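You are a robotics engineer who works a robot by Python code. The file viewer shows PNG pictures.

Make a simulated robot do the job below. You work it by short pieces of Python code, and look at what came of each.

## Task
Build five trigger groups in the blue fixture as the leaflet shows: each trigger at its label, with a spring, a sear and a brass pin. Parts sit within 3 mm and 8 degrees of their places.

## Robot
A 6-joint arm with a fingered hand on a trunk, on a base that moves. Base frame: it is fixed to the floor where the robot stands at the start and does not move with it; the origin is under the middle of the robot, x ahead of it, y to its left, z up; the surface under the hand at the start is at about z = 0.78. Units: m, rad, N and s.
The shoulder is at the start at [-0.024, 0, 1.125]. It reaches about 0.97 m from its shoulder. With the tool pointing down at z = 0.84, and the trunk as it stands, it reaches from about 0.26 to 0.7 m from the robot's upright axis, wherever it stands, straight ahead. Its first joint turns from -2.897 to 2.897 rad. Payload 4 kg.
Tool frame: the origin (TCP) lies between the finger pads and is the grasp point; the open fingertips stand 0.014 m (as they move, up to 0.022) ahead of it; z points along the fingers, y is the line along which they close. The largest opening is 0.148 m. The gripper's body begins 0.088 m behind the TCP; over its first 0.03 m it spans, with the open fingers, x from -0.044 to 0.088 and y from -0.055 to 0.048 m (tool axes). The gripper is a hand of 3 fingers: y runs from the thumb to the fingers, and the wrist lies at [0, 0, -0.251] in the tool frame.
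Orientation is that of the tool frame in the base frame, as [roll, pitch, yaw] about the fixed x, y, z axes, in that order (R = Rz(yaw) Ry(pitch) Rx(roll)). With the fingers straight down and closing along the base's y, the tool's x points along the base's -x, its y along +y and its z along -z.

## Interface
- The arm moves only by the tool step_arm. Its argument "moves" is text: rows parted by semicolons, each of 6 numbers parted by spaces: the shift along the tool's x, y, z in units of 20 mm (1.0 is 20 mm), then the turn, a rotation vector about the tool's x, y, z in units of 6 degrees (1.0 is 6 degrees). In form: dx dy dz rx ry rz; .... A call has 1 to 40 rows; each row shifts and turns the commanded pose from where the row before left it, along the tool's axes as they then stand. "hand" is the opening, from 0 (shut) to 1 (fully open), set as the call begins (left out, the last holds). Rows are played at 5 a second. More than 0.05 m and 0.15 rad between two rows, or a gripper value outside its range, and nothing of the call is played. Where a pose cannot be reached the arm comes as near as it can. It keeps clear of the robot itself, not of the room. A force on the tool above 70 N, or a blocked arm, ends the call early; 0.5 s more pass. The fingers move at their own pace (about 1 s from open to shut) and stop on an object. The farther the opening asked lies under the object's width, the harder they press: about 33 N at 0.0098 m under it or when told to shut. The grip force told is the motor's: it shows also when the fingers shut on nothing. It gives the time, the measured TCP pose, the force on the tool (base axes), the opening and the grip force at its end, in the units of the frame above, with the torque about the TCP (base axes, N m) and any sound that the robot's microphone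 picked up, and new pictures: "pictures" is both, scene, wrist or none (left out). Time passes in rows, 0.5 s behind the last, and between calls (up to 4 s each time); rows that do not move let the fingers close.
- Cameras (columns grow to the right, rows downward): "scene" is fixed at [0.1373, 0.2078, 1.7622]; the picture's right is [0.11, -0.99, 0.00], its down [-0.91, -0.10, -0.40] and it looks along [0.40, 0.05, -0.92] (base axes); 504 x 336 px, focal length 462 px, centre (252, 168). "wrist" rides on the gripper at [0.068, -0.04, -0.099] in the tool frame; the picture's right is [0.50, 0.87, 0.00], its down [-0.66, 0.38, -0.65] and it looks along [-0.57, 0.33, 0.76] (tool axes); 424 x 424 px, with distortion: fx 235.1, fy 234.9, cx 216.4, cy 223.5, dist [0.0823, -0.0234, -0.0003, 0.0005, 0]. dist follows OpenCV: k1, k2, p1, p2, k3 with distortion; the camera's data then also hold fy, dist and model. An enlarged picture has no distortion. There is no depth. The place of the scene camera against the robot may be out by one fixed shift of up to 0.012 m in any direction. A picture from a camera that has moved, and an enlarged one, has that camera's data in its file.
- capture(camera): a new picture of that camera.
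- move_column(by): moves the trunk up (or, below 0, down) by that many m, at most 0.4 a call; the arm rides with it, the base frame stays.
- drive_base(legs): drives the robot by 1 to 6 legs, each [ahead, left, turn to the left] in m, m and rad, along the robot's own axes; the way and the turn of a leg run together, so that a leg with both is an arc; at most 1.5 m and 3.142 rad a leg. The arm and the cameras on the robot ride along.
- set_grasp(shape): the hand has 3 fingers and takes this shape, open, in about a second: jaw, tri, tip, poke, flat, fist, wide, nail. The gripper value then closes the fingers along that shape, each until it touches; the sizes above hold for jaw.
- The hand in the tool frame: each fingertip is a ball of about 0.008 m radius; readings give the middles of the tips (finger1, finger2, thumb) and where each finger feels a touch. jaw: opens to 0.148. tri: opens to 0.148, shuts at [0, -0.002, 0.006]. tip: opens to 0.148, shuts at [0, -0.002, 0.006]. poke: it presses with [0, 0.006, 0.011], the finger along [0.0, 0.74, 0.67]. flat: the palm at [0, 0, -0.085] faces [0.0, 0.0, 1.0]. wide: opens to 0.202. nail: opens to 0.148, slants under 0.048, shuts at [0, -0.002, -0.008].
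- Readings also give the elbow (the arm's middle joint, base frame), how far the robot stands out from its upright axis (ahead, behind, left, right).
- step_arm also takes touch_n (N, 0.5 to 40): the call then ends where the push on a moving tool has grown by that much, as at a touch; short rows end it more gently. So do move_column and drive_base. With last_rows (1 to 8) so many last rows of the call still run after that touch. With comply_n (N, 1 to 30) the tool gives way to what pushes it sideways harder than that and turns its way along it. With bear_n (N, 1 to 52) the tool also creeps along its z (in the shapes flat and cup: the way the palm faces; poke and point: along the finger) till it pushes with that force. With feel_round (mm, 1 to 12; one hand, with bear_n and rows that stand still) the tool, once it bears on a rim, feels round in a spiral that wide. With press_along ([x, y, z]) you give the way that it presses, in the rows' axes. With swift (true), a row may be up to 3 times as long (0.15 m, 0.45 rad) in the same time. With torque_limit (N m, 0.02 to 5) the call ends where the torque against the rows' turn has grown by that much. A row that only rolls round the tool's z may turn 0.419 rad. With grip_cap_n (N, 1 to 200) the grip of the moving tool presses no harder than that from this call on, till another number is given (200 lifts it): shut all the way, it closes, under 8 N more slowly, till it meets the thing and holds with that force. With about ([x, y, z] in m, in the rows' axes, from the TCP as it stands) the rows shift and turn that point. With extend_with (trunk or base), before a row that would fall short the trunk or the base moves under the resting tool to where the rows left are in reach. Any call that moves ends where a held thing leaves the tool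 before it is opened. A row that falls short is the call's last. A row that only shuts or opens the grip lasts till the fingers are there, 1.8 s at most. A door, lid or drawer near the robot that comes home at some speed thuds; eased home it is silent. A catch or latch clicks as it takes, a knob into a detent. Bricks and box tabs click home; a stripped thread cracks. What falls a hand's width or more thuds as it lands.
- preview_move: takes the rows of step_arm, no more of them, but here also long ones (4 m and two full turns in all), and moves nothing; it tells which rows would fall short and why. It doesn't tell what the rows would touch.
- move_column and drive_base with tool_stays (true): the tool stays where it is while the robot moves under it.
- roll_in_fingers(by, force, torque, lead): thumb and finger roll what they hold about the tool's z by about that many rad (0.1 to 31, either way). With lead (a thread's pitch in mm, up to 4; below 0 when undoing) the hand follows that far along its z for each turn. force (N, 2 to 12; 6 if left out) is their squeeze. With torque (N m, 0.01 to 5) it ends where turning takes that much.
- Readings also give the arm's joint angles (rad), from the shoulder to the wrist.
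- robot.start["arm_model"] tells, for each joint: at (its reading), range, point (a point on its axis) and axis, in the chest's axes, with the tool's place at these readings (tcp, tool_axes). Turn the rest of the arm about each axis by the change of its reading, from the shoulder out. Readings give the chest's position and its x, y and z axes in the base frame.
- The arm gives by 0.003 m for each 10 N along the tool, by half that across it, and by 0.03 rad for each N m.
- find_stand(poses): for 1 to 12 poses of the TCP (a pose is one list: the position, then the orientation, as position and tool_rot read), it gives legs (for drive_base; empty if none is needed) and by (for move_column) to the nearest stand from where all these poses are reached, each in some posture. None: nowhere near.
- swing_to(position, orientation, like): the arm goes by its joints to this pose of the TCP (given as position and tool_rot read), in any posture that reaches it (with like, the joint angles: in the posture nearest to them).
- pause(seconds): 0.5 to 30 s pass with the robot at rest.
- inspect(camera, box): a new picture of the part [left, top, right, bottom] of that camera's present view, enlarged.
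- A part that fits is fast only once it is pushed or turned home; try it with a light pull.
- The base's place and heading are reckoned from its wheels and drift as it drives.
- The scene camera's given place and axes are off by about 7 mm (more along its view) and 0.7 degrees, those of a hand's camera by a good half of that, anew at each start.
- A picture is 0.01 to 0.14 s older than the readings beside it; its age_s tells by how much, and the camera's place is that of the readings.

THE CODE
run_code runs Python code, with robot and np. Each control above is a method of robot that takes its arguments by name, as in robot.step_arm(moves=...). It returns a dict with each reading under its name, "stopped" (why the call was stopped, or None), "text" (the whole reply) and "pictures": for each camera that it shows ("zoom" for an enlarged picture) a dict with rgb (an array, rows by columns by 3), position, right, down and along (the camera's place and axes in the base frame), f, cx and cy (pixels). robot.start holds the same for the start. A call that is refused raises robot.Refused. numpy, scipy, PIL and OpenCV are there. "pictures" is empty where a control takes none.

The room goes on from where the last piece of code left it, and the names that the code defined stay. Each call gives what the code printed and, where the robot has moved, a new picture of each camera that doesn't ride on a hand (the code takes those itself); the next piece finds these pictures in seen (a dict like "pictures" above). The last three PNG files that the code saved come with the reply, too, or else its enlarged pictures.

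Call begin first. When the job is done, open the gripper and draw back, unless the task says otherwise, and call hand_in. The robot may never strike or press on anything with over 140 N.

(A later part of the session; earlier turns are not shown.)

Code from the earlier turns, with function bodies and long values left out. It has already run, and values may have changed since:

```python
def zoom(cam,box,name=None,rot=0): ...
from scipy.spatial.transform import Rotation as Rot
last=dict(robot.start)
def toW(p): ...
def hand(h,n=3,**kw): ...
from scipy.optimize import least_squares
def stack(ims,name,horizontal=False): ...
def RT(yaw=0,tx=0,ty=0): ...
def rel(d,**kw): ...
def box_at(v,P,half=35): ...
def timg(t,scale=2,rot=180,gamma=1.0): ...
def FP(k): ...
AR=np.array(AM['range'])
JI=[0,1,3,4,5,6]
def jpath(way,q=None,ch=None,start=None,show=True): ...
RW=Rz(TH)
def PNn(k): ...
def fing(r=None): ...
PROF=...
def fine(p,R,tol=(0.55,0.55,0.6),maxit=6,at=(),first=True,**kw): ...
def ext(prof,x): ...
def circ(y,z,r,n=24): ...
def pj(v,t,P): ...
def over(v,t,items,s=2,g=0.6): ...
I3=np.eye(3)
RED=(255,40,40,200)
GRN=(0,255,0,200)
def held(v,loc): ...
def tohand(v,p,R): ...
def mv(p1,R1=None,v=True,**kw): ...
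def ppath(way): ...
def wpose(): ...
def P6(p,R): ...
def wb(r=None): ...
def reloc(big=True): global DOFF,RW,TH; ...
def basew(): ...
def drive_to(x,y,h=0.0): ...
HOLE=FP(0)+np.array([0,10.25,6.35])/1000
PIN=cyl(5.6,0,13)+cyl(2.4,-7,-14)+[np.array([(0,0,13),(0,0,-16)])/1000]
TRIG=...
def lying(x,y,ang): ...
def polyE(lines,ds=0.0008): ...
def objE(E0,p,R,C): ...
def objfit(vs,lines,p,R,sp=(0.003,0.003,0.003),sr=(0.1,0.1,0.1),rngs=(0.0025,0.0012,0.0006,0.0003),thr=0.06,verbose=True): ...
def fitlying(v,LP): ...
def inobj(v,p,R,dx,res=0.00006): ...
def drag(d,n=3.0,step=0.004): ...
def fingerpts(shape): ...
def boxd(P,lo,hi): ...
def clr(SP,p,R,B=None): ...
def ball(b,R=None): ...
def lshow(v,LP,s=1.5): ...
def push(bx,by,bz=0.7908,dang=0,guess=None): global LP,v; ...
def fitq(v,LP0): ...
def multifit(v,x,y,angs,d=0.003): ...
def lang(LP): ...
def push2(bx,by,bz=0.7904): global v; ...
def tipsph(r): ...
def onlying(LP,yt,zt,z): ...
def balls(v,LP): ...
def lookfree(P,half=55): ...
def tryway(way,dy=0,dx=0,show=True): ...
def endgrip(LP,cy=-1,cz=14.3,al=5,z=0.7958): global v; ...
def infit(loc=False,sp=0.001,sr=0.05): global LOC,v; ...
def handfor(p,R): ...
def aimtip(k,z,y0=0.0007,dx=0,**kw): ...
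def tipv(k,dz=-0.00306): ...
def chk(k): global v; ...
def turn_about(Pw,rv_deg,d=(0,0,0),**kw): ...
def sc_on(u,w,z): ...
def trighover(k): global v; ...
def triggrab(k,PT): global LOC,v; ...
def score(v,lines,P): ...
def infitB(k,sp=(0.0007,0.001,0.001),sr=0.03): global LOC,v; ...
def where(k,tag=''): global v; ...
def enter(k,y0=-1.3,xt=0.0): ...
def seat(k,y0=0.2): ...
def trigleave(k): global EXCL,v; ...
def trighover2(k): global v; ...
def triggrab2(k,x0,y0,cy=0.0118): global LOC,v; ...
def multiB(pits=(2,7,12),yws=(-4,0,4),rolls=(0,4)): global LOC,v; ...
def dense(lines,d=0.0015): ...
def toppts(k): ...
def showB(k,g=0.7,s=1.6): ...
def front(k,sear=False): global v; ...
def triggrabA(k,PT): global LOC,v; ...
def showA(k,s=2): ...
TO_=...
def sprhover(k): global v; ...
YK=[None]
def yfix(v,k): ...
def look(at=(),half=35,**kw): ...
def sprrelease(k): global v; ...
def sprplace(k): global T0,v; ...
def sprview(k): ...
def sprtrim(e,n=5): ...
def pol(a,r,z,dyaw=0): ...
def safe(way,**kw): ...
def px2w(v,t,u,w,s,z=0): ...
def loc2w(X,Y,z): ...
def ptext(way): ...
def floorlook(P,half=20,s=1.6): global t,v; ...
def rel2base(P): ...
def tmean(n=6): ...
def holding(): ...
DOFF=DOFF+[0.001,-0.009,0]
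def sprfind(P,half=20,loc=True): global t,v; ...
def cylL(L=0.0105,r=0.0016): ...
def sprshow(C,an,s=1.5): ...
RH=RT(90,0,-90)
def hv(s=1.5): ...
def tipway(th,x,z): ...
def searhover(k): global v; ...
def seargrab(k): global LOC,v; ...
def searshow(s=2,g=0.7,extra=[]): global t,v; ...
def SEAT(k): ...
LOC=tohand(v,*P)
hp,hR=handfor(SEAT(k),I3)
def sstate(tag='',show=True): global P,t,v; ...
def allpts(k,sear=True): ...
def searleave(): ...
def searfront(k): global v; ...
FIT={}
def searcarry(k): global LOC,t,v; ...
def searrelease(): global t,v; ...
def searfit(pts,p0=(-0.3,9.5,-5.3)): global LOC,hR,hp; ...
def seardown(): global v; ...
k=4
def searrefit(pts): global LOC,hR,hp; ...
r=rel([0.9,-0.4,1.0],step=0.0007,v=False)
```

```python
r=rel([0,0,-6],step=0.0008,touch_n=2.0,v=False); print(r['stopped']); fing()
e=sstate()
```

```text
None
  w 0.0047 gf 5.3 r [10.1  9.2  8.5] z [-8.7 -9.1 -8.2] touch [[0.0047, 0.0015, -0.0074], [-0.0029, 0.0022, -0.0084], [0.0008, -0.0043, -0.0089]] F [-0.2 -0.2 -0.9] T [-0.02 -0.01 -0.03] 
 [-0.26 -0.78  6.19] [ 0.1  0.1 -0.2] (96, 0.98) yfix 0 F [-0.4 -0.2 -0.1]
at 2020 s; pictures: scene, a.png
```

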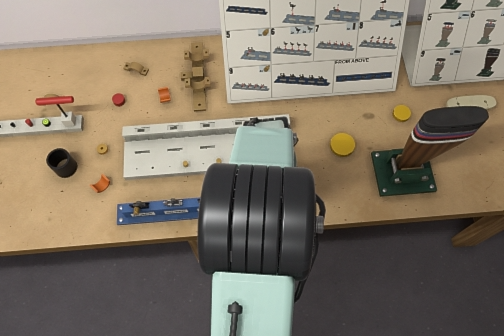

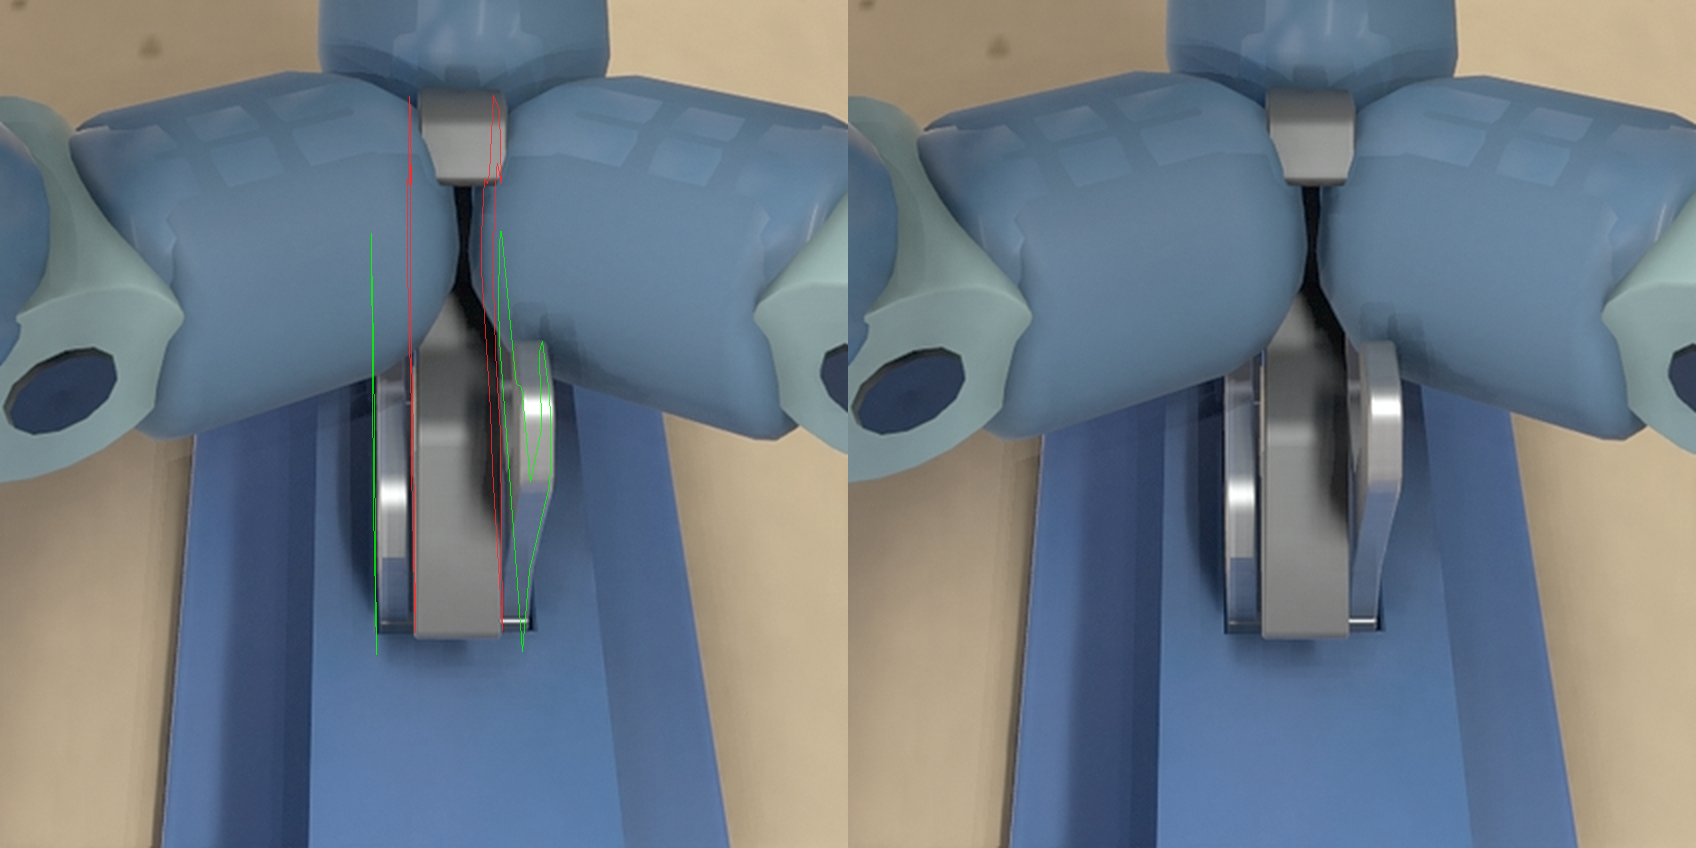

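```python
r=rel([0.3,1.3,-0.5],step=0.0007,touch_n=2.5,v=False); print(r['stopped']); e=sstate(show=False)
r=rel([0,0.6-e[1] if abs(0.6-e[1])>0.6 else 0,2.6-e[2]],step=0.0006,touch_n=2.0,v=False); print(r['stopped']); fing()
e=sstate()
```

```text
None
 [0.42 0.65 6.26] [ 0.2  0.1 -0.2] (102, 0.95) yfix 0 F [0.3 0.2 0.2]
None
  w 0.0047 gf 5.7 r [10.1  9.2  9.3] z [-8.7 -9.1 -9.1] touch [[0.0047, 0.0003, -0.0078], [-0.0033, 0.0016, -0.0078], [0.0021, -0.0041, -0.0084]] F [0.5 0.2 0.8] T [-0.01 -0.01 -0.02] 
 [0.15 1.87 2.85] [ 0.2  0.1 -0.2] (89, 0.98) yfix 0 F [ 0.   0.4 -0.4]
at 2024 s; pictures: scene, a.png
```

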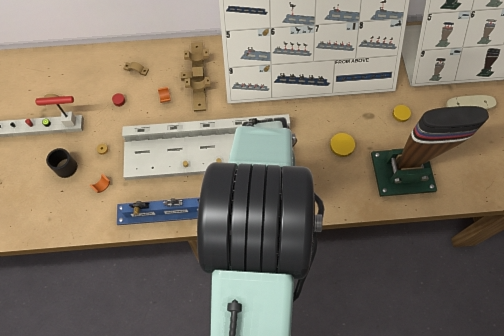

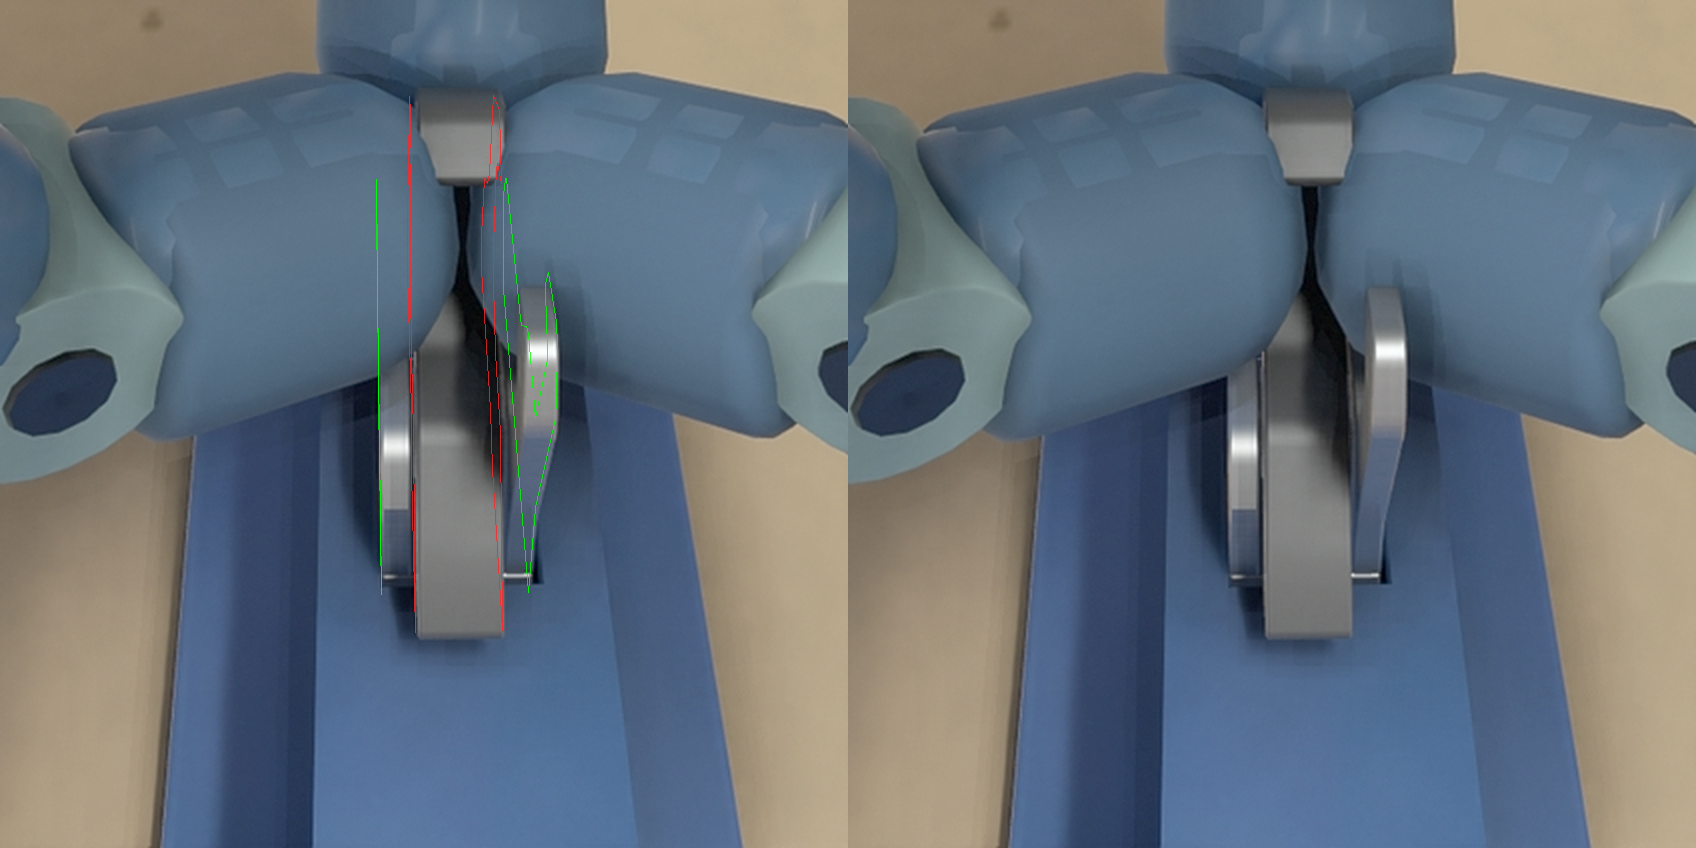

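```python
searrelease()
```

```text
w 0.013 gf 0.2 r [14.2 13.5 14.2] z [-7.7 -7.8 -8.3] touch None F [ 0. -0.  0.] T [-0.   -0.05  0.04]
at 2026 s; pictures: scene, a.png
```

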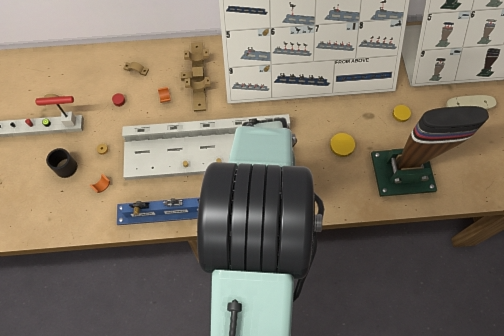

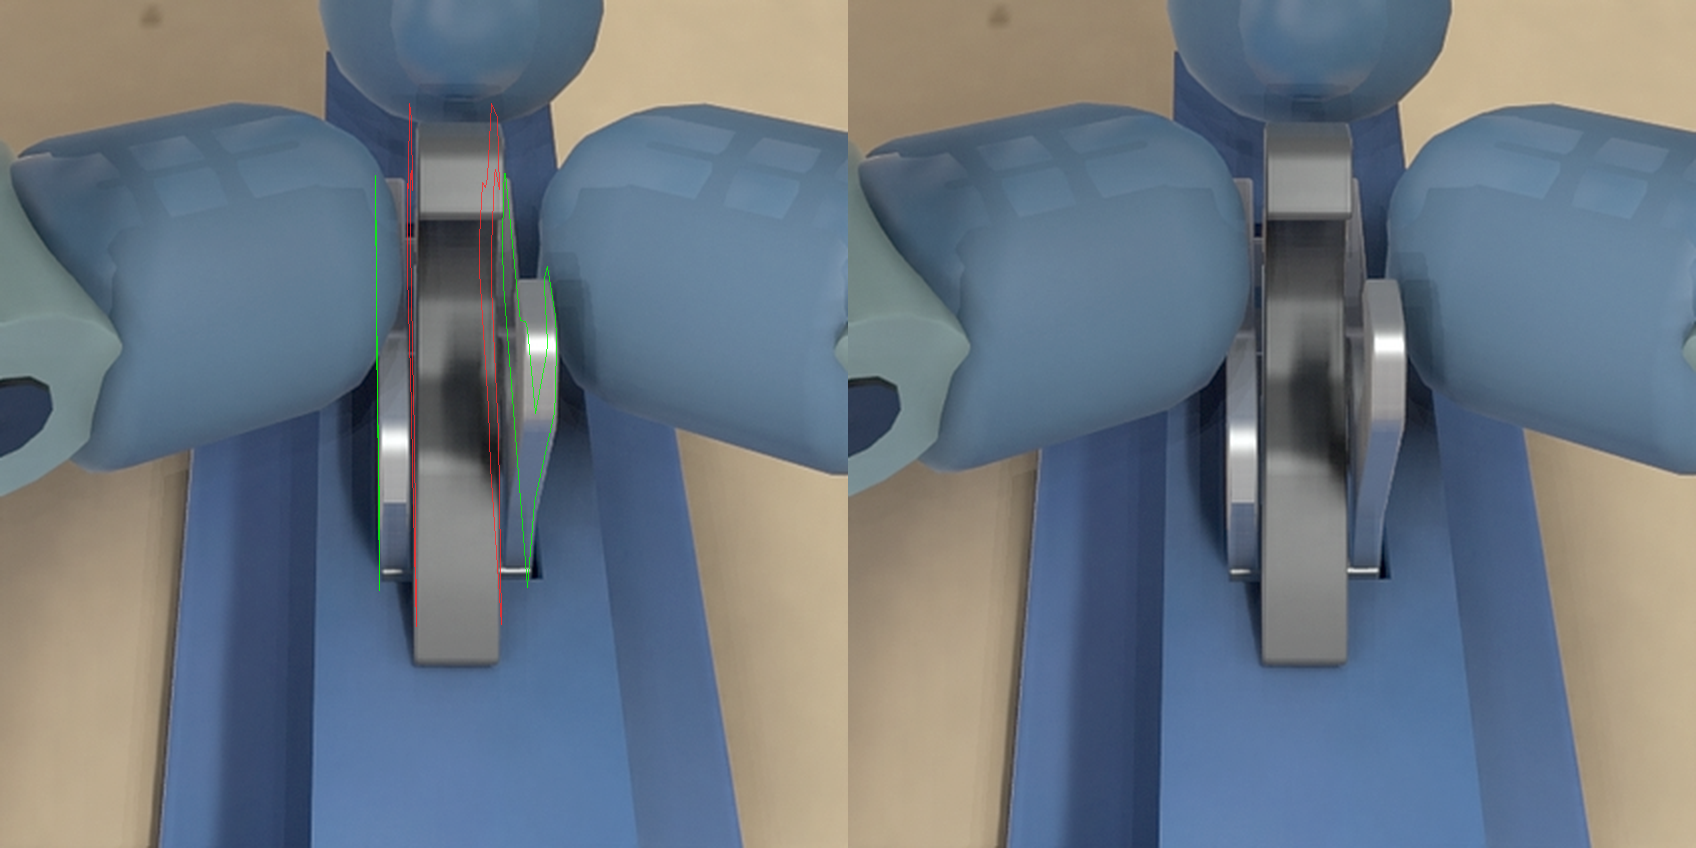

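```python
searleave()
ims=searfront(k); stack(ims,'a.png',True)
```

```text
w 0.0188 gf 0.0 r [17.2 17.3 16.7] z [-8.1 -7.7 -7.7] touch None F [-0.4  0.2 -0.3] T [-0.01 -0.03  0.03] 
4 (361, 0.84) trig [0.21 0.59 0.13] [-0.6 -0.  -1. ] sear rel trig [0.09 8.59 8.47] [-2.3  0.3  0.2]
at 2034 s; pictures: scene, a.png
```

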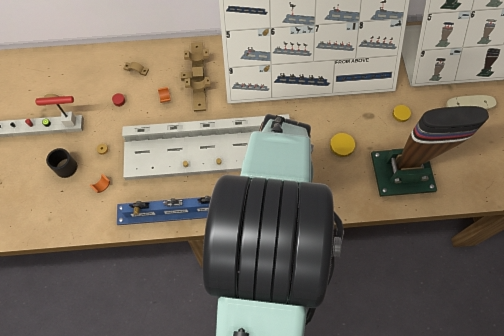

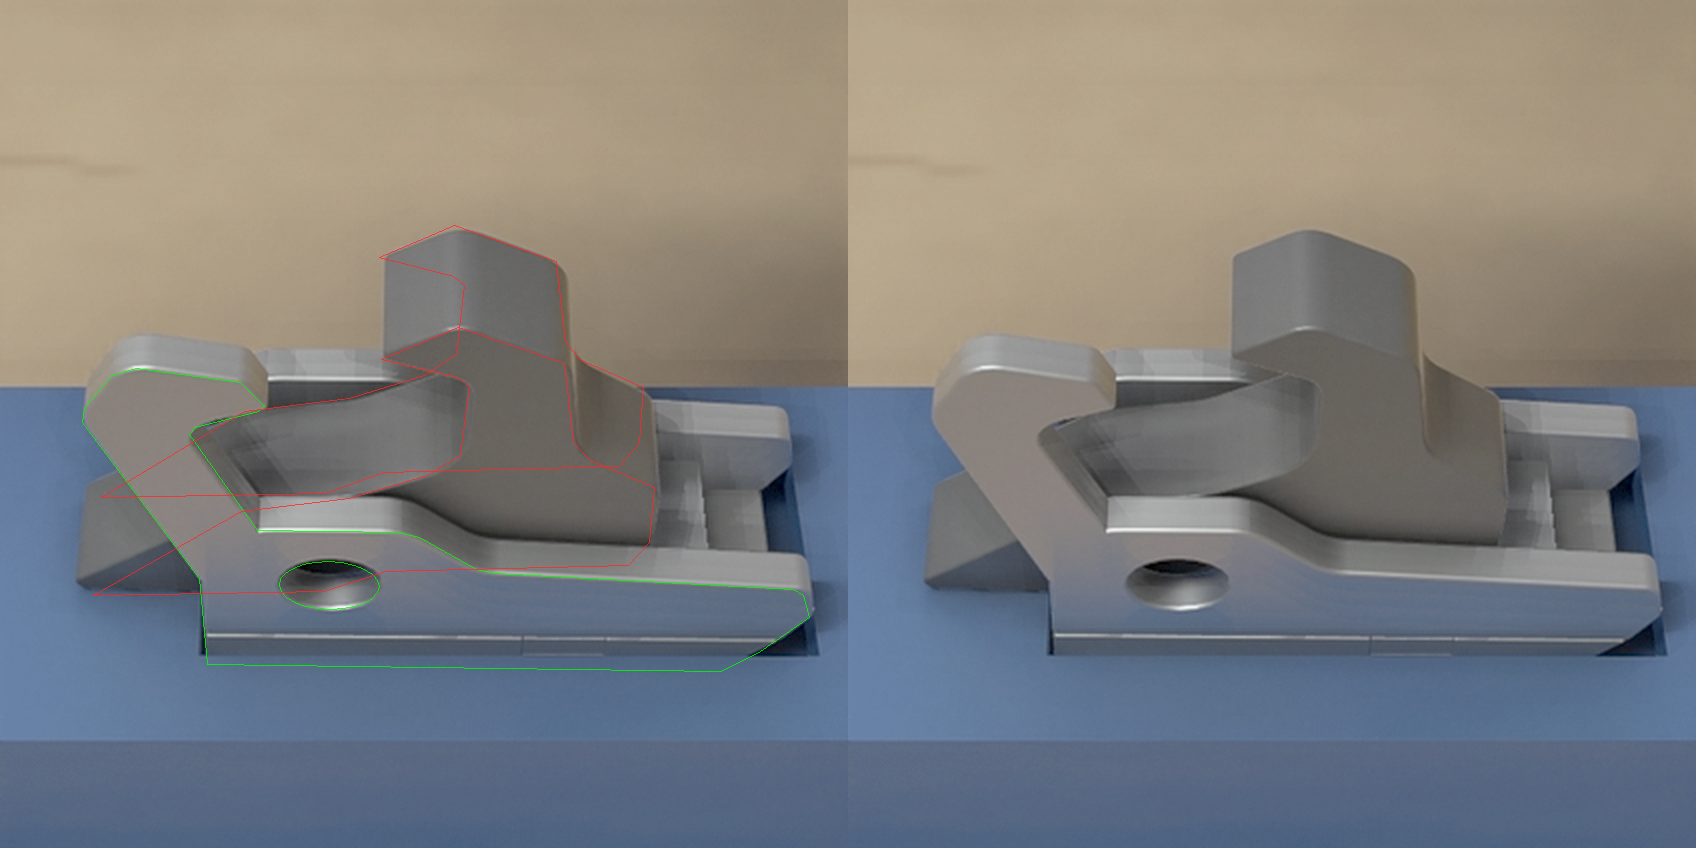

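```python
print([np.round(np.array([L.min(0),L.max(0)])*1000,1).tolist() for L in PIN])
print('HOLE',HOLE, 'FP0',FP(0)); print([np.round(PNn(i),4).tolist() for i in range(5)]); print(RH); print(RW,DOFF); print(last['robot x, y, heading'],last['stands out'],last['trunk travel left (down, up)'])
print(np.round(PROF,1).tolist())
```

```text
[[[-5.6, -5.6, 0.0], [5.6, 5.6, 0.0]], [[-5.6, -5.6, 13.0], [5.6, 5.6, 13.0]], [[-2.4, -2.4, -7.0], [2.4, 2.4, -7.0]], [[-2.4, -2.4, -14.0], [2.4, 2.4, -14.0]], [[0.0, 0.0, -16.0], [0.0, 0.0, 13.0]]]
HOLE [0.5159 0.403  0.8305] FP0 [0.5159 0.3928 0.8241]
[[0.6167, 0.3743, 0.7982], [0.6167, 0.2984, 0.7982], [0.6167, 0.2225, 0.7982], [0.6167, 0.1466, 0.7982], [0.6167, 0.0707, 0.7982]]
[[-0. -0.  1.]
 [-1.  0.  0.]
 [-0. -1. -0.]]
[[ 0.9788 -0.2049  0.    ]
 [ 0.2049  0.9788  0.    ]
 [ 0.      0.      1.    ]] [-0.0015  0.0022  0.0004]
[-0.0051, 0.2075, 0.203] [0.579, 0.279, 0.371, 0.26] [-0.273, 0.044]
[[-6.300000190734863, -14.0], [-6.300000190734863, -4.0], [-3.0, -0.800000011920929], [0.0, 0.0], [15.0, -5.0], [22.0, -8.0], [28.5, -13.0], [29.0, -21.0], [46.0, -42.0], [46.0, -100.0], [28.0, -100.0], [28.0, -45.0], [14.0, -28.0], [0.0, -19.0]]
at 2034 s; pictures: none, as the robot has not moved
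```

```python
def HOLEk(k): return FP(k)+TO_[k]+[0,0.0094,0.00635]
for kk in (1,2,3,4):
    TO_[kk]=np.r_[(FIT[kk][0][0]-FP(kk))[:2],0]
print({kk:np.round(TO_[kk]*1000,2).tolist() for kk in TO_})
b=basew(); print(b, last['joint angles'], AR[JI].tolist())
def plan(kk,bx,by,show=True):
    d=np.array([b[0]-bx,b[1]-by,0]); H=HOLEk(kk)+d; G=PNn(kk)+[0,0,0.0022]+d
    way=[([0.56+d[0],G[1],0.90],RT(-30)),(G+[0,0,0.09],RT(90)),(G,RT(90)),(G+[0,0,0.09],RT(90)),(H+[-0.06,0,0.09],RH),(H+[-0.06,0,0],RH),(H+[-0.005,0,0],RH)]
    return jpath(way,show=show)
for kk,by in ((1,0.08),(1,0.13),(2,0.08),(2,0.058)):
    print(kk,by); plan(kk,0.0035,by)
```

```text
{1: [-0.05, 0.53, 0.0], 2: [0.2, 0.51, 0.0], 3: [0.19, 0.45, 0.0], 4: [0.21, 0.59, 0.0], 0: [0.0, 0.0, 0.0]}
[ 0.0361  0.2064 -0.0034] [0.202, 0.555, 0.0, 1.854, 0.173, 0.405, -1.396] [[-2.86234, 2.86234], [-1.46608, 2.05949], [0.03491, 2.56563], [-2.86234, 2.86234], [-2.00713, 2.00713], [-3.00197, 3.00197]]
1 0.08
[-0.36  0.78  1.29 -0.06  0.94 -0.66] margin 0.72 min|q5| 0.42 err 0.0000
[-0.33  0.96  0.96 -0.05  1.1  -2.79] margin 0.21 min|q5| 0.95 err 0.0000
[-0.33  1.1   0.93 -0.05  0.98 -2.79] margin 0.21 min|q5| 0.98 err 0.0000
[-0.33  0.96  0.96 -0.05  1.1  -2.79] margin 0.21 min|q5| 1.00 err 0.0000
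[-0.78  0.98  2.21 -2.36  1.74  0.04] margin 0.25 min|q5| 0.31 err 0.0001
[-0.76  1.24  2.03 -2.37  1.79  0.08] margin 0.21 min|q5| 1.76 err 0.0000
[-0.66  1.22  1.92 -2.48  1.7  -0.  ] margin 0.26 min|q5| 1.70 err 0.0000
1 0.13
[-0.28  0.74  1.37 -0.05  0.9  -0.74] margin 0.72 min|q5| 0.42 err 0.0000
[-0.26  0.91  1.06 -0.04  1.04 -2.87] margin 0.13 min|q5| 0.90 err 0.0000
[-0.25  1.05  1.04 -0.04  0.92 -2.87] margin 0.14 min|q5| 0.92 err 0.0000
[-0.26  0.91  1.06 -0.04  1.04 -2.87] margin 0.13 min|q5| 0.95 err 0.0000
[-0.67  0.98  2.3  -2.46  1.82  0.09] margin 0.17 min|q5| 0.25 err 0.0001
[-0.65  1.24  2.12 -2.47  1.88  0.13] margin 0.13 min|q5| 1.84 err 0.0000
[-0.56  1.22  2.01 -2.58  1.77  0.04] margin 0.18 min|q5| 1.77 err 0.0000
2 0.08
[-0.24  0.72  1.41 -0.04  0.88 -0.78] margin 0.73 min|q5| 0.43 err 0.0000
[-0.22  0.88  1.1  -0.03  1.02 -2.91] margin 0.09 min|q5| 0.89 err 0.0000
[-0.22  1.03  1.08 -0.04  0.9  -2.91] margin 0.09 min|q5| 0.90 err 0.0000
[-0.22  0.88  1.1  -0.03  1.02 -2.91] margin 0.09 min|q5| 0.93 err 0.0000
[-0.61  0.98  2.34 -2.51  1.85  0.11] margin 0.13 min|q5| 0.21 err 0.0001
[-0.59  1.25  2.15 -2.52  1.91  0.15] margin 0.09 min|q5| 1.88 err 0.0000
[-0.51  1.22  2.04 -2.63  1.8   0.05] margin 0.15 min|q5| 1.80 err 0.0000
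2 0.058
[-0.28  0.74  1.38 -0.05  0.9  -0.75] margin 0.73 min|q5| 0.42 err 0.0000
[-0.25  0.9   1.07 -0.04  1.04 -2.87] margin 0.13 min|q5| 0.90 err 0.0000
[-0.25  1.05  1.04 -0.04  0.92 -2.87] margin 0.13 min|q5| 0.92 err 0.0000
[-0.25  0.9   1.07 -0.04  1.04 -2.87] margin 0.13 min|q5| 0.94 err 0.0000
[-0.67  0.98  2.3  -2.46  1.82  0.09] margin 0.17 min|q5| 0.24 err 0.0001
[-0.65  1.24  2.12 -2.47  1.88  0.13] margin 0.13 min|q5| 1.84 err 0.0000
[-0.56  1.22  2.   -2.58  1.77  0.04] margin 0.18 min|q5| 1.77 err 0.0000
at 2034 s; pictures: none, as the robot has not moved
```

```python
q_,o_=plan(1,0.0035,0.06); 
YK[0]=None
p,R=wpose(); safe([([p[0],p[1],0.93],RT(-30)),([0.62,0.40,0.93],RT(-30))])
drive_to(0.0035,0.06,0.0)
v=reloc(); v=reloc(False); wb()
```

```text
[-0.39  0.8   1.25 -0.06  0.96 -0.62] margin 0.72 min|q5| 0.42 err 0.0000
[-0.36  0.98  0.91 -0.05  1.12 -2.76] margin 0.24 min|q5| 0.97 err 0.0000
[-0.35  1.13  0.88 -0.06  1.01 -2.76] margin 0.24 min|q5| 1.01 err 0.0000
[-0.36  0.98  0.91 -0.05  1.12 -2.76] margin 0.24 min|q5| 1.03 err 0.0000
[-0.82  0.99  2.17 -2.32  1.71  0.01] margin 0.28 min|q5| 0.33 err 0.0001
[-0.8   1.24  1.99 -2.34  1.76  0.06] margin 0.24 min|q5| 1.73 err 0.0000
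[-0.7   1.23  1.88 -2.45  1.68 -0.02] margin 0.28 min|q5| 1.68 err 0.0000
every row is in reach
None [ 0.0054  0.0601 -0.0024]
look: TCP [588.38 254.03 930.35] corr [ 0.5  1.6 -0.4 -1.  -0.1  1.1] edges (432, 0.99)
TH 0.20527600892888526 DOFF [-0.6674  3.2569  0.0444] base [ 0.0061  0.0609 -0.0013]
look: TCP [588.42 254.04 930.36] corr [ 0.1  0.   0.  -1.  -0.  -0. ] edges (431, 0.99)
TH 0.20528662471599957 DOFF [-0.6133  3.2644  0.0608] base [ 0.0062  0.0609 -0.0013]
t 2040.9 pW [588.4 254.1 929.7] F [-0.2  0.2  0.1] gf 0.1
at 2041 s; pictures: scene, 5467_zoom.png, 5468_zoom.png, 5469_zoom.png
```

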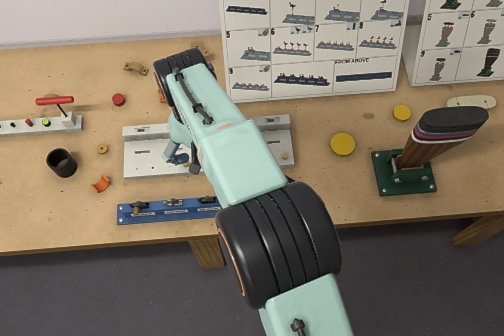

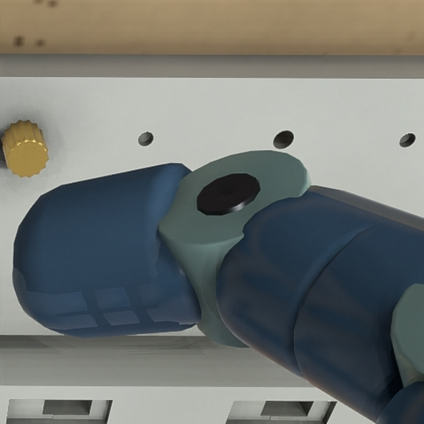

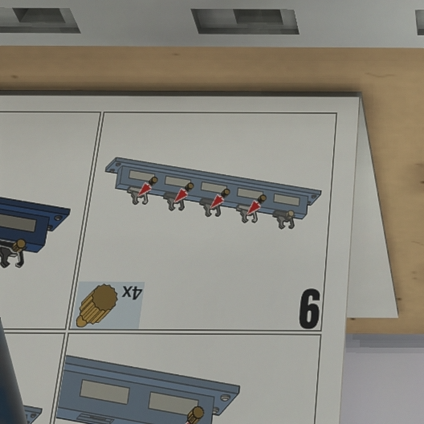

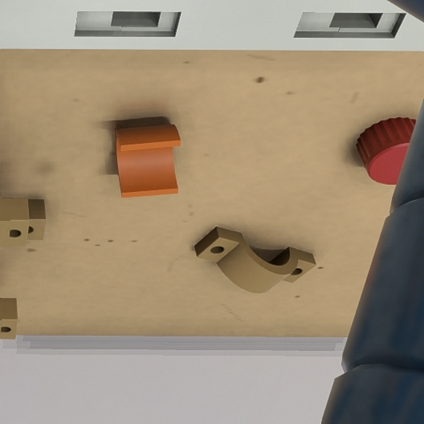

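```python
R9=RT(90)
def pinhover(k):
    global v
    G=PNn(k)+[0,0,0.0022]; p,R=wpose()
    safe([([p[0],p[1],max(p[2],0.9)],R),(G+[0,0,0.10],R9)]); hand(0.15,n=2)
    mv(G+[0,0,0.024],R9,v=False); fing()
    v=look(at=[PNn(k)+[0,0,0.008]],half=30)
    t=v['tiles'][-1]
    return [over(v,t,[([PIN[0],PIN[1],PIN[4]],PNn(k),I3,GRN)],s=1.8,g=0.7)]
k=1
stack(pinhover(k),'a.png',True)
```

```text
every row is in reach
  w 0.0222 gf 0.0 r [18.5 19.3 18.6] z [-8.2 -8.5 -7.9] touch None F [ 0.4 -0.8 -0.3] T [-0.01  0.   -0.01] 
look: TCP [615.43 298.73 824.81] corr [ 0.6  0.5 -0.2  0.2  0.3  0.6] edges (247, 0.93)
at 2048 s; pictures: scene, a.png
```

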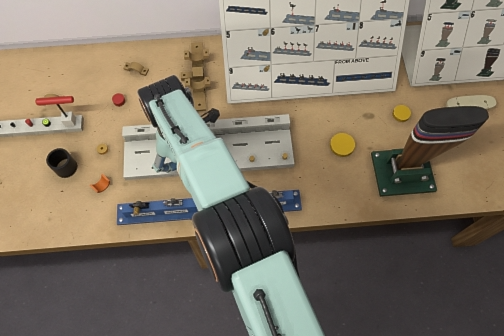

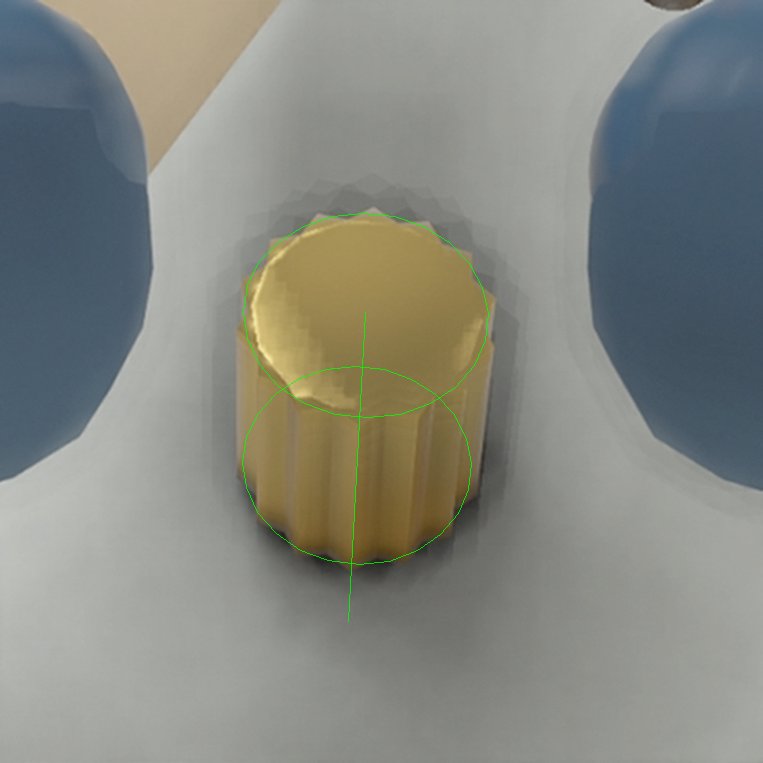

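```python
def pingrab(k):
    global v,LOC
    G=PNn(k)+[0,0,0.0022]
    v=fine(G+[0,0,0.016],R9,tol=(0.8,0.8,1.2),maxit=3)
    r=mv(G+[0,0,0.001],R9,step=0.003,touch_n=2.5,v=False)
    if r['stopped']: fing(); raise RuntimeError('touch')
    v=fine(G,R9,tol=(0.55,0.55,0.6),maxit=6,first=False,touch_n=2.5); LOC=tohand(v,PNn(k),I3); print('TCP-pin',np.round((v['pt']-PNn(k))*1000,2))
    hand(0.0,n=6,grip_cap_n=12); fing()
    rel([0,0,20],step=0.002,v=False); fing()
    rel([0,0,20],step=0.005,v=False); fing()
    v=look(verbose=False); t=zoom('wrist',[178,160,250,232])
    return [over(v,t,[(PIN,*held(v,LOC),RED)],s=2,g=0.7),timg(t,2,gamma=0.7)]
stack(pingrab(k),'a.png',True)
```

```text
err [ 0.71  0.16 -0.47] [-2.1 -1.7 -0.3] 225 F [-0.2 -0.1  0.4]
  err [ 0.41 -0.4   0.33] [-2.2 -1.7 -0.2] 190 F [-0.4  0.2 -0. ]
TCP-pin [ 0.41 -0.4   2.53]
  w 0.009 gf 12.3 r [10.9 11.5 11.2] z [-8.8 -8.9 -9.1] touch [[0.005, 0.0023, -0.0073], [-0.0053, 0.0029, -0.0084], [-0.0013, -0.0062, -0.0089]] F [-0.1 -0.1  0.1] T [-0.03 -0.01  0.  ] 
  w 0.0083 gf 12.4 r [11.3 11.5 11.5] z [-9.1 -9.2 -9.2] touch [[0.0047, 0.0029, -0.007], [-0.0057, 0.0022, -0.0076], [-0.0002, -0.0051, -0.0093]] F [-0.4 -0.6  1.1] T [-0.03 -0.04 -0.02] 
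  w 0.0083 gf 11.8 r [11.3 11.5 11.5] z [-9.1 -9.2 -9.2] touch [[0.0037, 0.0031, -0.0074], [-0.0062, 0.0017, -0.0082], [0.0002, -0.0062, -0.0077]] F [-0.2  0.1  1.1] T [ 0.    0.   -0.01]
at 2058 s; pictures: scene, a.png
```

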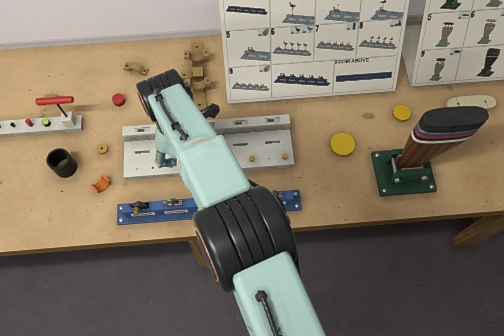

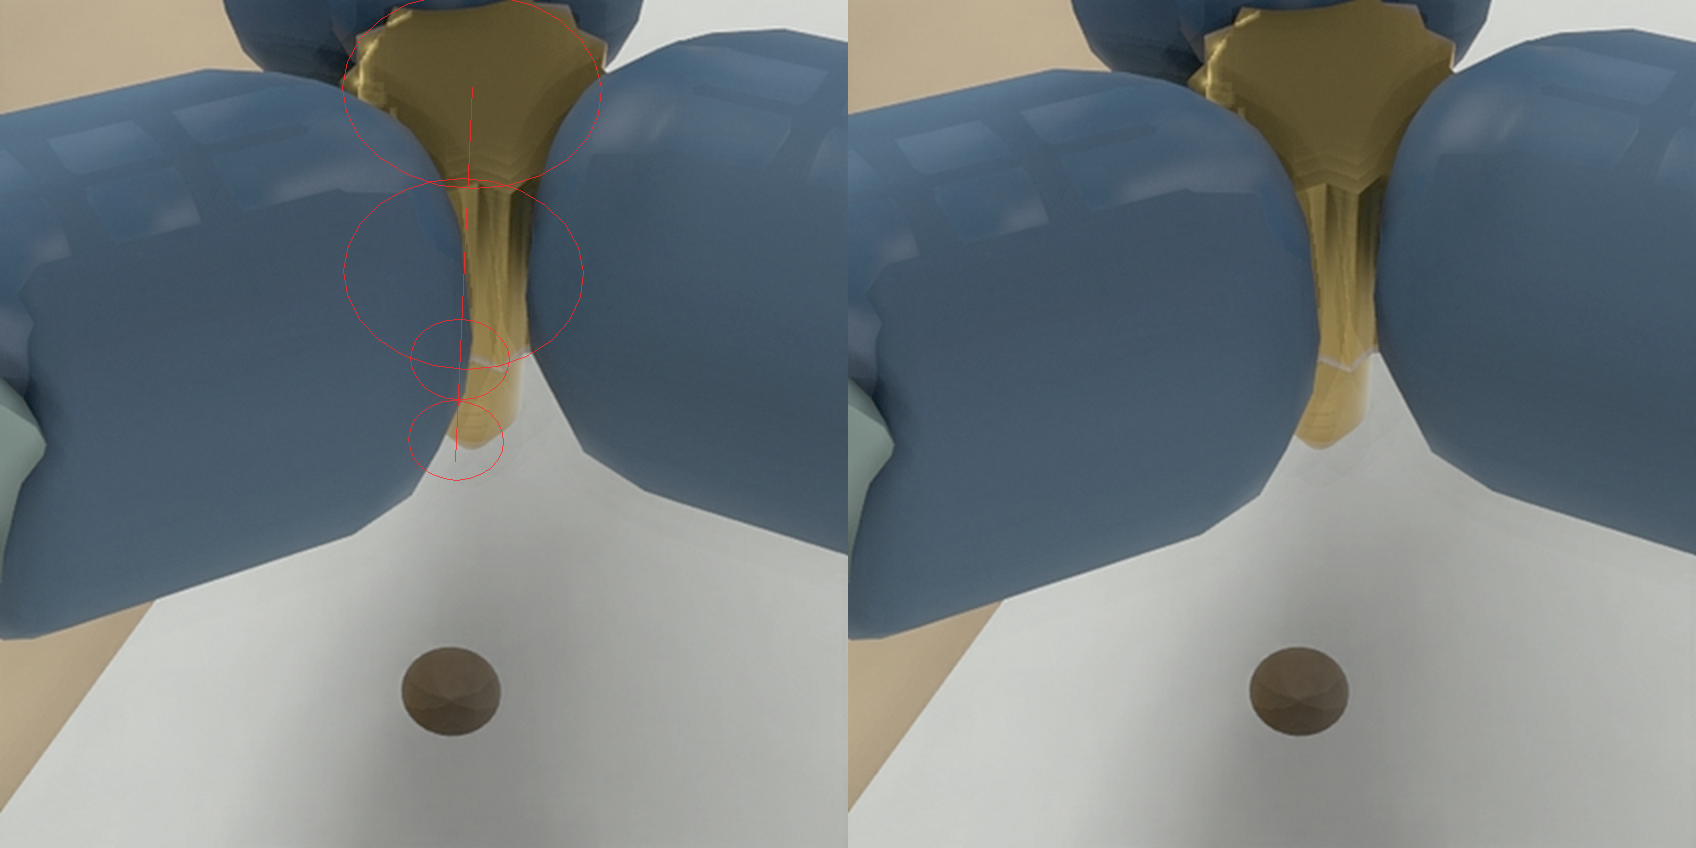

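```python
def pincarry(k):
    global HOLE,v
    HOLE=HOLEk(k); G=PNn(k)+[0,0,0.0022]
    mv(G+[0,0,0.09],R9,v=False,step=0.015)
    way=[(HOLE+[-0.06,0,0.09],RH),(HOLE+[-0.06,0,0],RH)]
    s=ppath(way); print(s)
    if not s.startswith('every'): raise RuntimeError('reach')
    r=mv(*way[0],v=False,astep=0.05); fing(); print(last['joint angles'])
    if r['stopped']: raise RuntimeError('stopped')
    v=look(); 
    r=mv(HOLE+[-0.06,0,0.03],RH,v=False,step=0.015)
    r=mv(HOLE+[-0.06,0,0.0],RH,v=False,step=0.005,touch_n=4); fing()
    if r['stopped']: raise RuntimeError('stopped')
    v=look(); print(np.round((v['pt']-HOLE)*1000,2))
pincarry(k)
t=zoom('wrist',[140,130,290,280])
stack([over(v,t,[(PIN,*held(v,LOC),RED),([TRIG[0],TRIG[4]],FP(k)+TO_[k],I3,GRN)],s=2,g=0.6),timg(t,2,gamma=0.6)],'a.png',True)
```

```text
every row is in reach
  w 0.0085 gf 12.1 r [10.2 11.4 11.5] z [-8.9 -9.2 -9.2] touch [[0.0051, 0.0014, -0.0082], [-0.0045, 0.0031, -0.0082], [-0.0015, -0.006, -0.0083]] F [0.9 0.  0.8] T [ 0.01  0.04 -0.02] 
[-0.817, 0.984, 0.0, 2.169, -2.327, 1.712, 0.01]
look: TCP [455.55 330.27 920.52] corr [ 0.9  1.  -0.   0.4  0.4  1.8] edges (359, 0.97)
  w 0.0085 gf 11.9 r [10.2 11.4 11.5] z [-8.9 -9.2 -9.2] touch [[0.0055, 0.0021, -0.0082], [-0.0042, 0.003, -0.0084], [-0.0011, -0.0055, -0.0091]] F [-0.3 -0.   0. ] T [0.02 0.02 0.  ] 
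look: TCP [456.66 331.87 831.73] corr [ 0.8  0.8  0.8  0.6 -0.4  1.3] edges (243, 0.92)
[-59.18   1.09   1.25]
at 2070 s; pictures: scene, a.png
```

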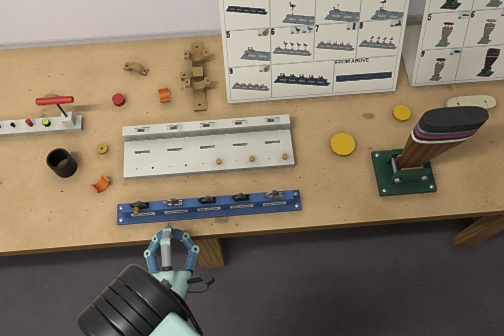

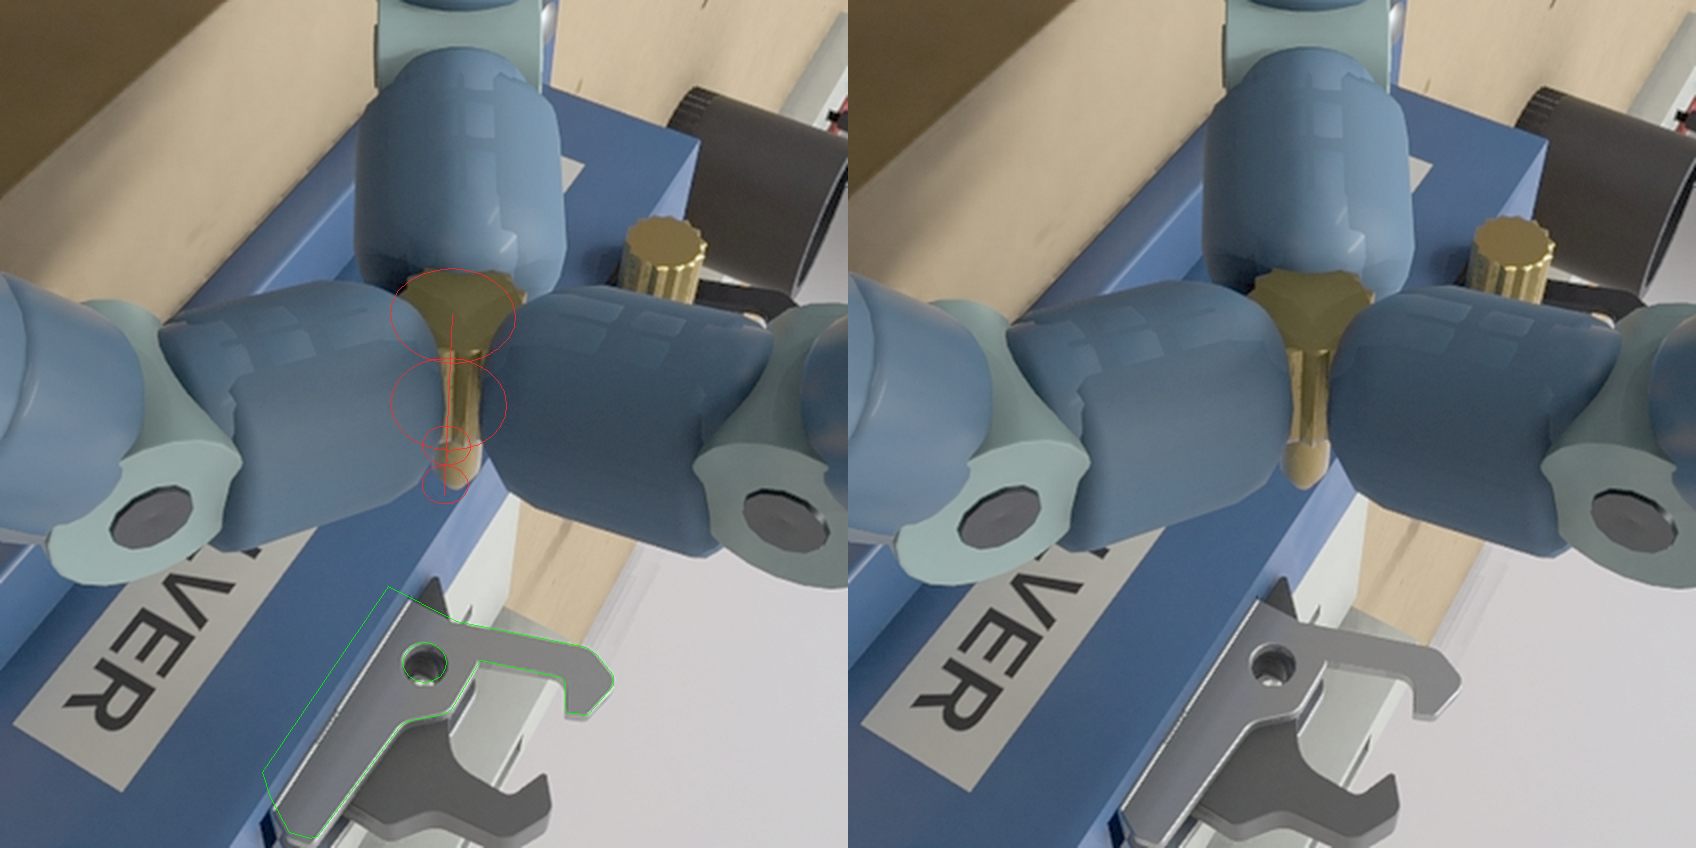

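```python
t=zoom('wrist',[180,180,240,240]); t2=zoom('wrist',box_at(v,HOLE+[-0.0052,0,0],15))
t=zoom('wrist',[178,180,242,244])
stack([over(v,t,[(PIN,*held(v,LOC),RED)],s=2,g=0.6),over(v,t2,[([TRIG[4]],FP(k)+TO_[k],I3,GRN)],s=2,g=0.5)],'a.png',True)
f=np.array(last['fingertips'])*1000; print(f, f.mean(0), np.round(LOC[0]*1000,2))
```

```text
[[  9.2   4.4  -8.9]
 [-10.1   5.2  -9.2]
 [  0.1 -11.5  -9.2]] [-0.2667 -0.6333 -9.1   ] [-0.4   0.41  2.53]
at 2070 s; pictures: a.png
```

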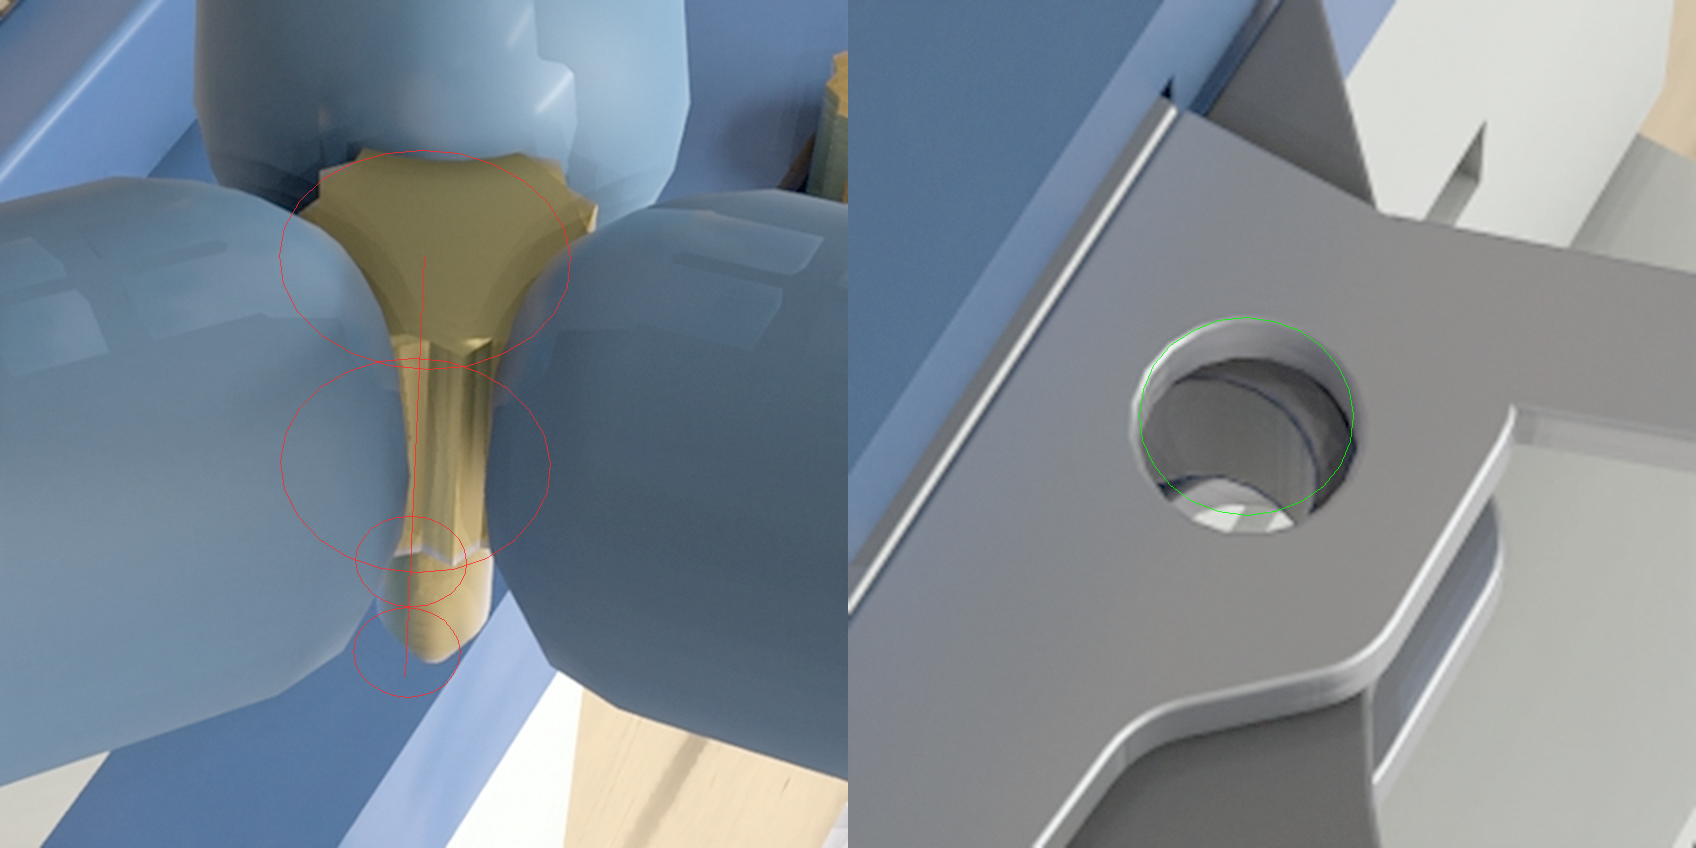

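```python
def pinfit(t,head,tip,L=14.5):
    global LOC
    z0=LOC[0][2]
    def mk(x):
        a=np.array([x[0],x[1],z0-0.013]); b=np.array([x[2],x[3],z0+L/1000]); return a,b
    def f(x):
        a,b=mk(x); U=(424-pj(v,t,np.array([a,b])@v['Rt'].T+v['pt']))*2
        return (U-np.array([head,tip])).ravel()
    x=least_squares(f,np.zeros(4),x_scale=1e-3).x; a,b=mk(x)
    d=(a-b)/np.linalg.norm(a-b); ax=np.cross(LOC[1][:,2],d); R=Rot.from_rotvec(ax).as_matrix()@LOC[1]
    LOC=(a-d*0.013,R); print('head',np.round(a*1000,2),'tip',np.round(b*1000,2),'tilt',round(np.degrees(np.arccos(abs(d[2]))),1))
def pinpos(L=14.5):
    p,R=held(v,LOC); return (p+R[:,2]*0.013-HOLE)*1000,(p-R[:,2]*L/1000-HOLE)*1000
def pinshow(tag='',show=True):
    global v,t
    v=look(verbose=False); t=zoom('wrist',[178,180,242,244]); h_,t_=pinpos()
    print(tag,'TCP',np.round((v['pt']-HOLE)*1000,2),'head',np.round(h_,2),'tip',np.round(t_,2),v['q'],'F',np.round(toW(last['mean force']),1))
    if show: stack([over(v,t,[([PIN[0],PIN[1],PIN[4]],*held(v,LOC),RED),([ext(circ(0,0,2.8),-5.2),np.array([(-0.03,0,0),(0.006,0,0)])],HOLE,I3,GRN)],s=2,g=0.6),timg(t,2,gamma=0.6)],'a.png',True)
    return h_,t_
pinfit(t,(446,238),(434,640))
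def pinaim(x):
    # hand position that puts the tip (weight 0.6) and the head on the hole's axis
    a=LOC[0]+LOC[1][:,2]*0.013; b=LOC[0]-LOC[1][:,2]*0.0145; c=RH@(0.6*b+0.4*a)
    return HOLE+[x/1000,-c[1],-c[2]]
mv(pinaim(-35),RH,v=False,step=0.008)
v=fine(pinaim(-26),RH,tol=(1.0,0.5,0.5),maxit=6,touch_n=3)
pinshow()
```

```text
head [ -1.62   0.16 -10.47] tip [-1.92 -0.14 17.03] tilt 0.9
  err [-0.31 -0.68 -2.16] [1.6 0.4 5.5] 240 F [-0.1  0.1 -0.1]
  err [-0.16 -0.03  0.32] [ 1.6  0.4 -3. ] 249 F [ 0.3 -0.4 -0.3]
 TCP [-26.18  -1.83   0.28] head [-36.65  -0.18   0.13] tip [-9.15  0.04  0.42] (248, 0.92) F [-0.1 -0.2  0.1]
at 2074 s; pictures: scene, a.png
```

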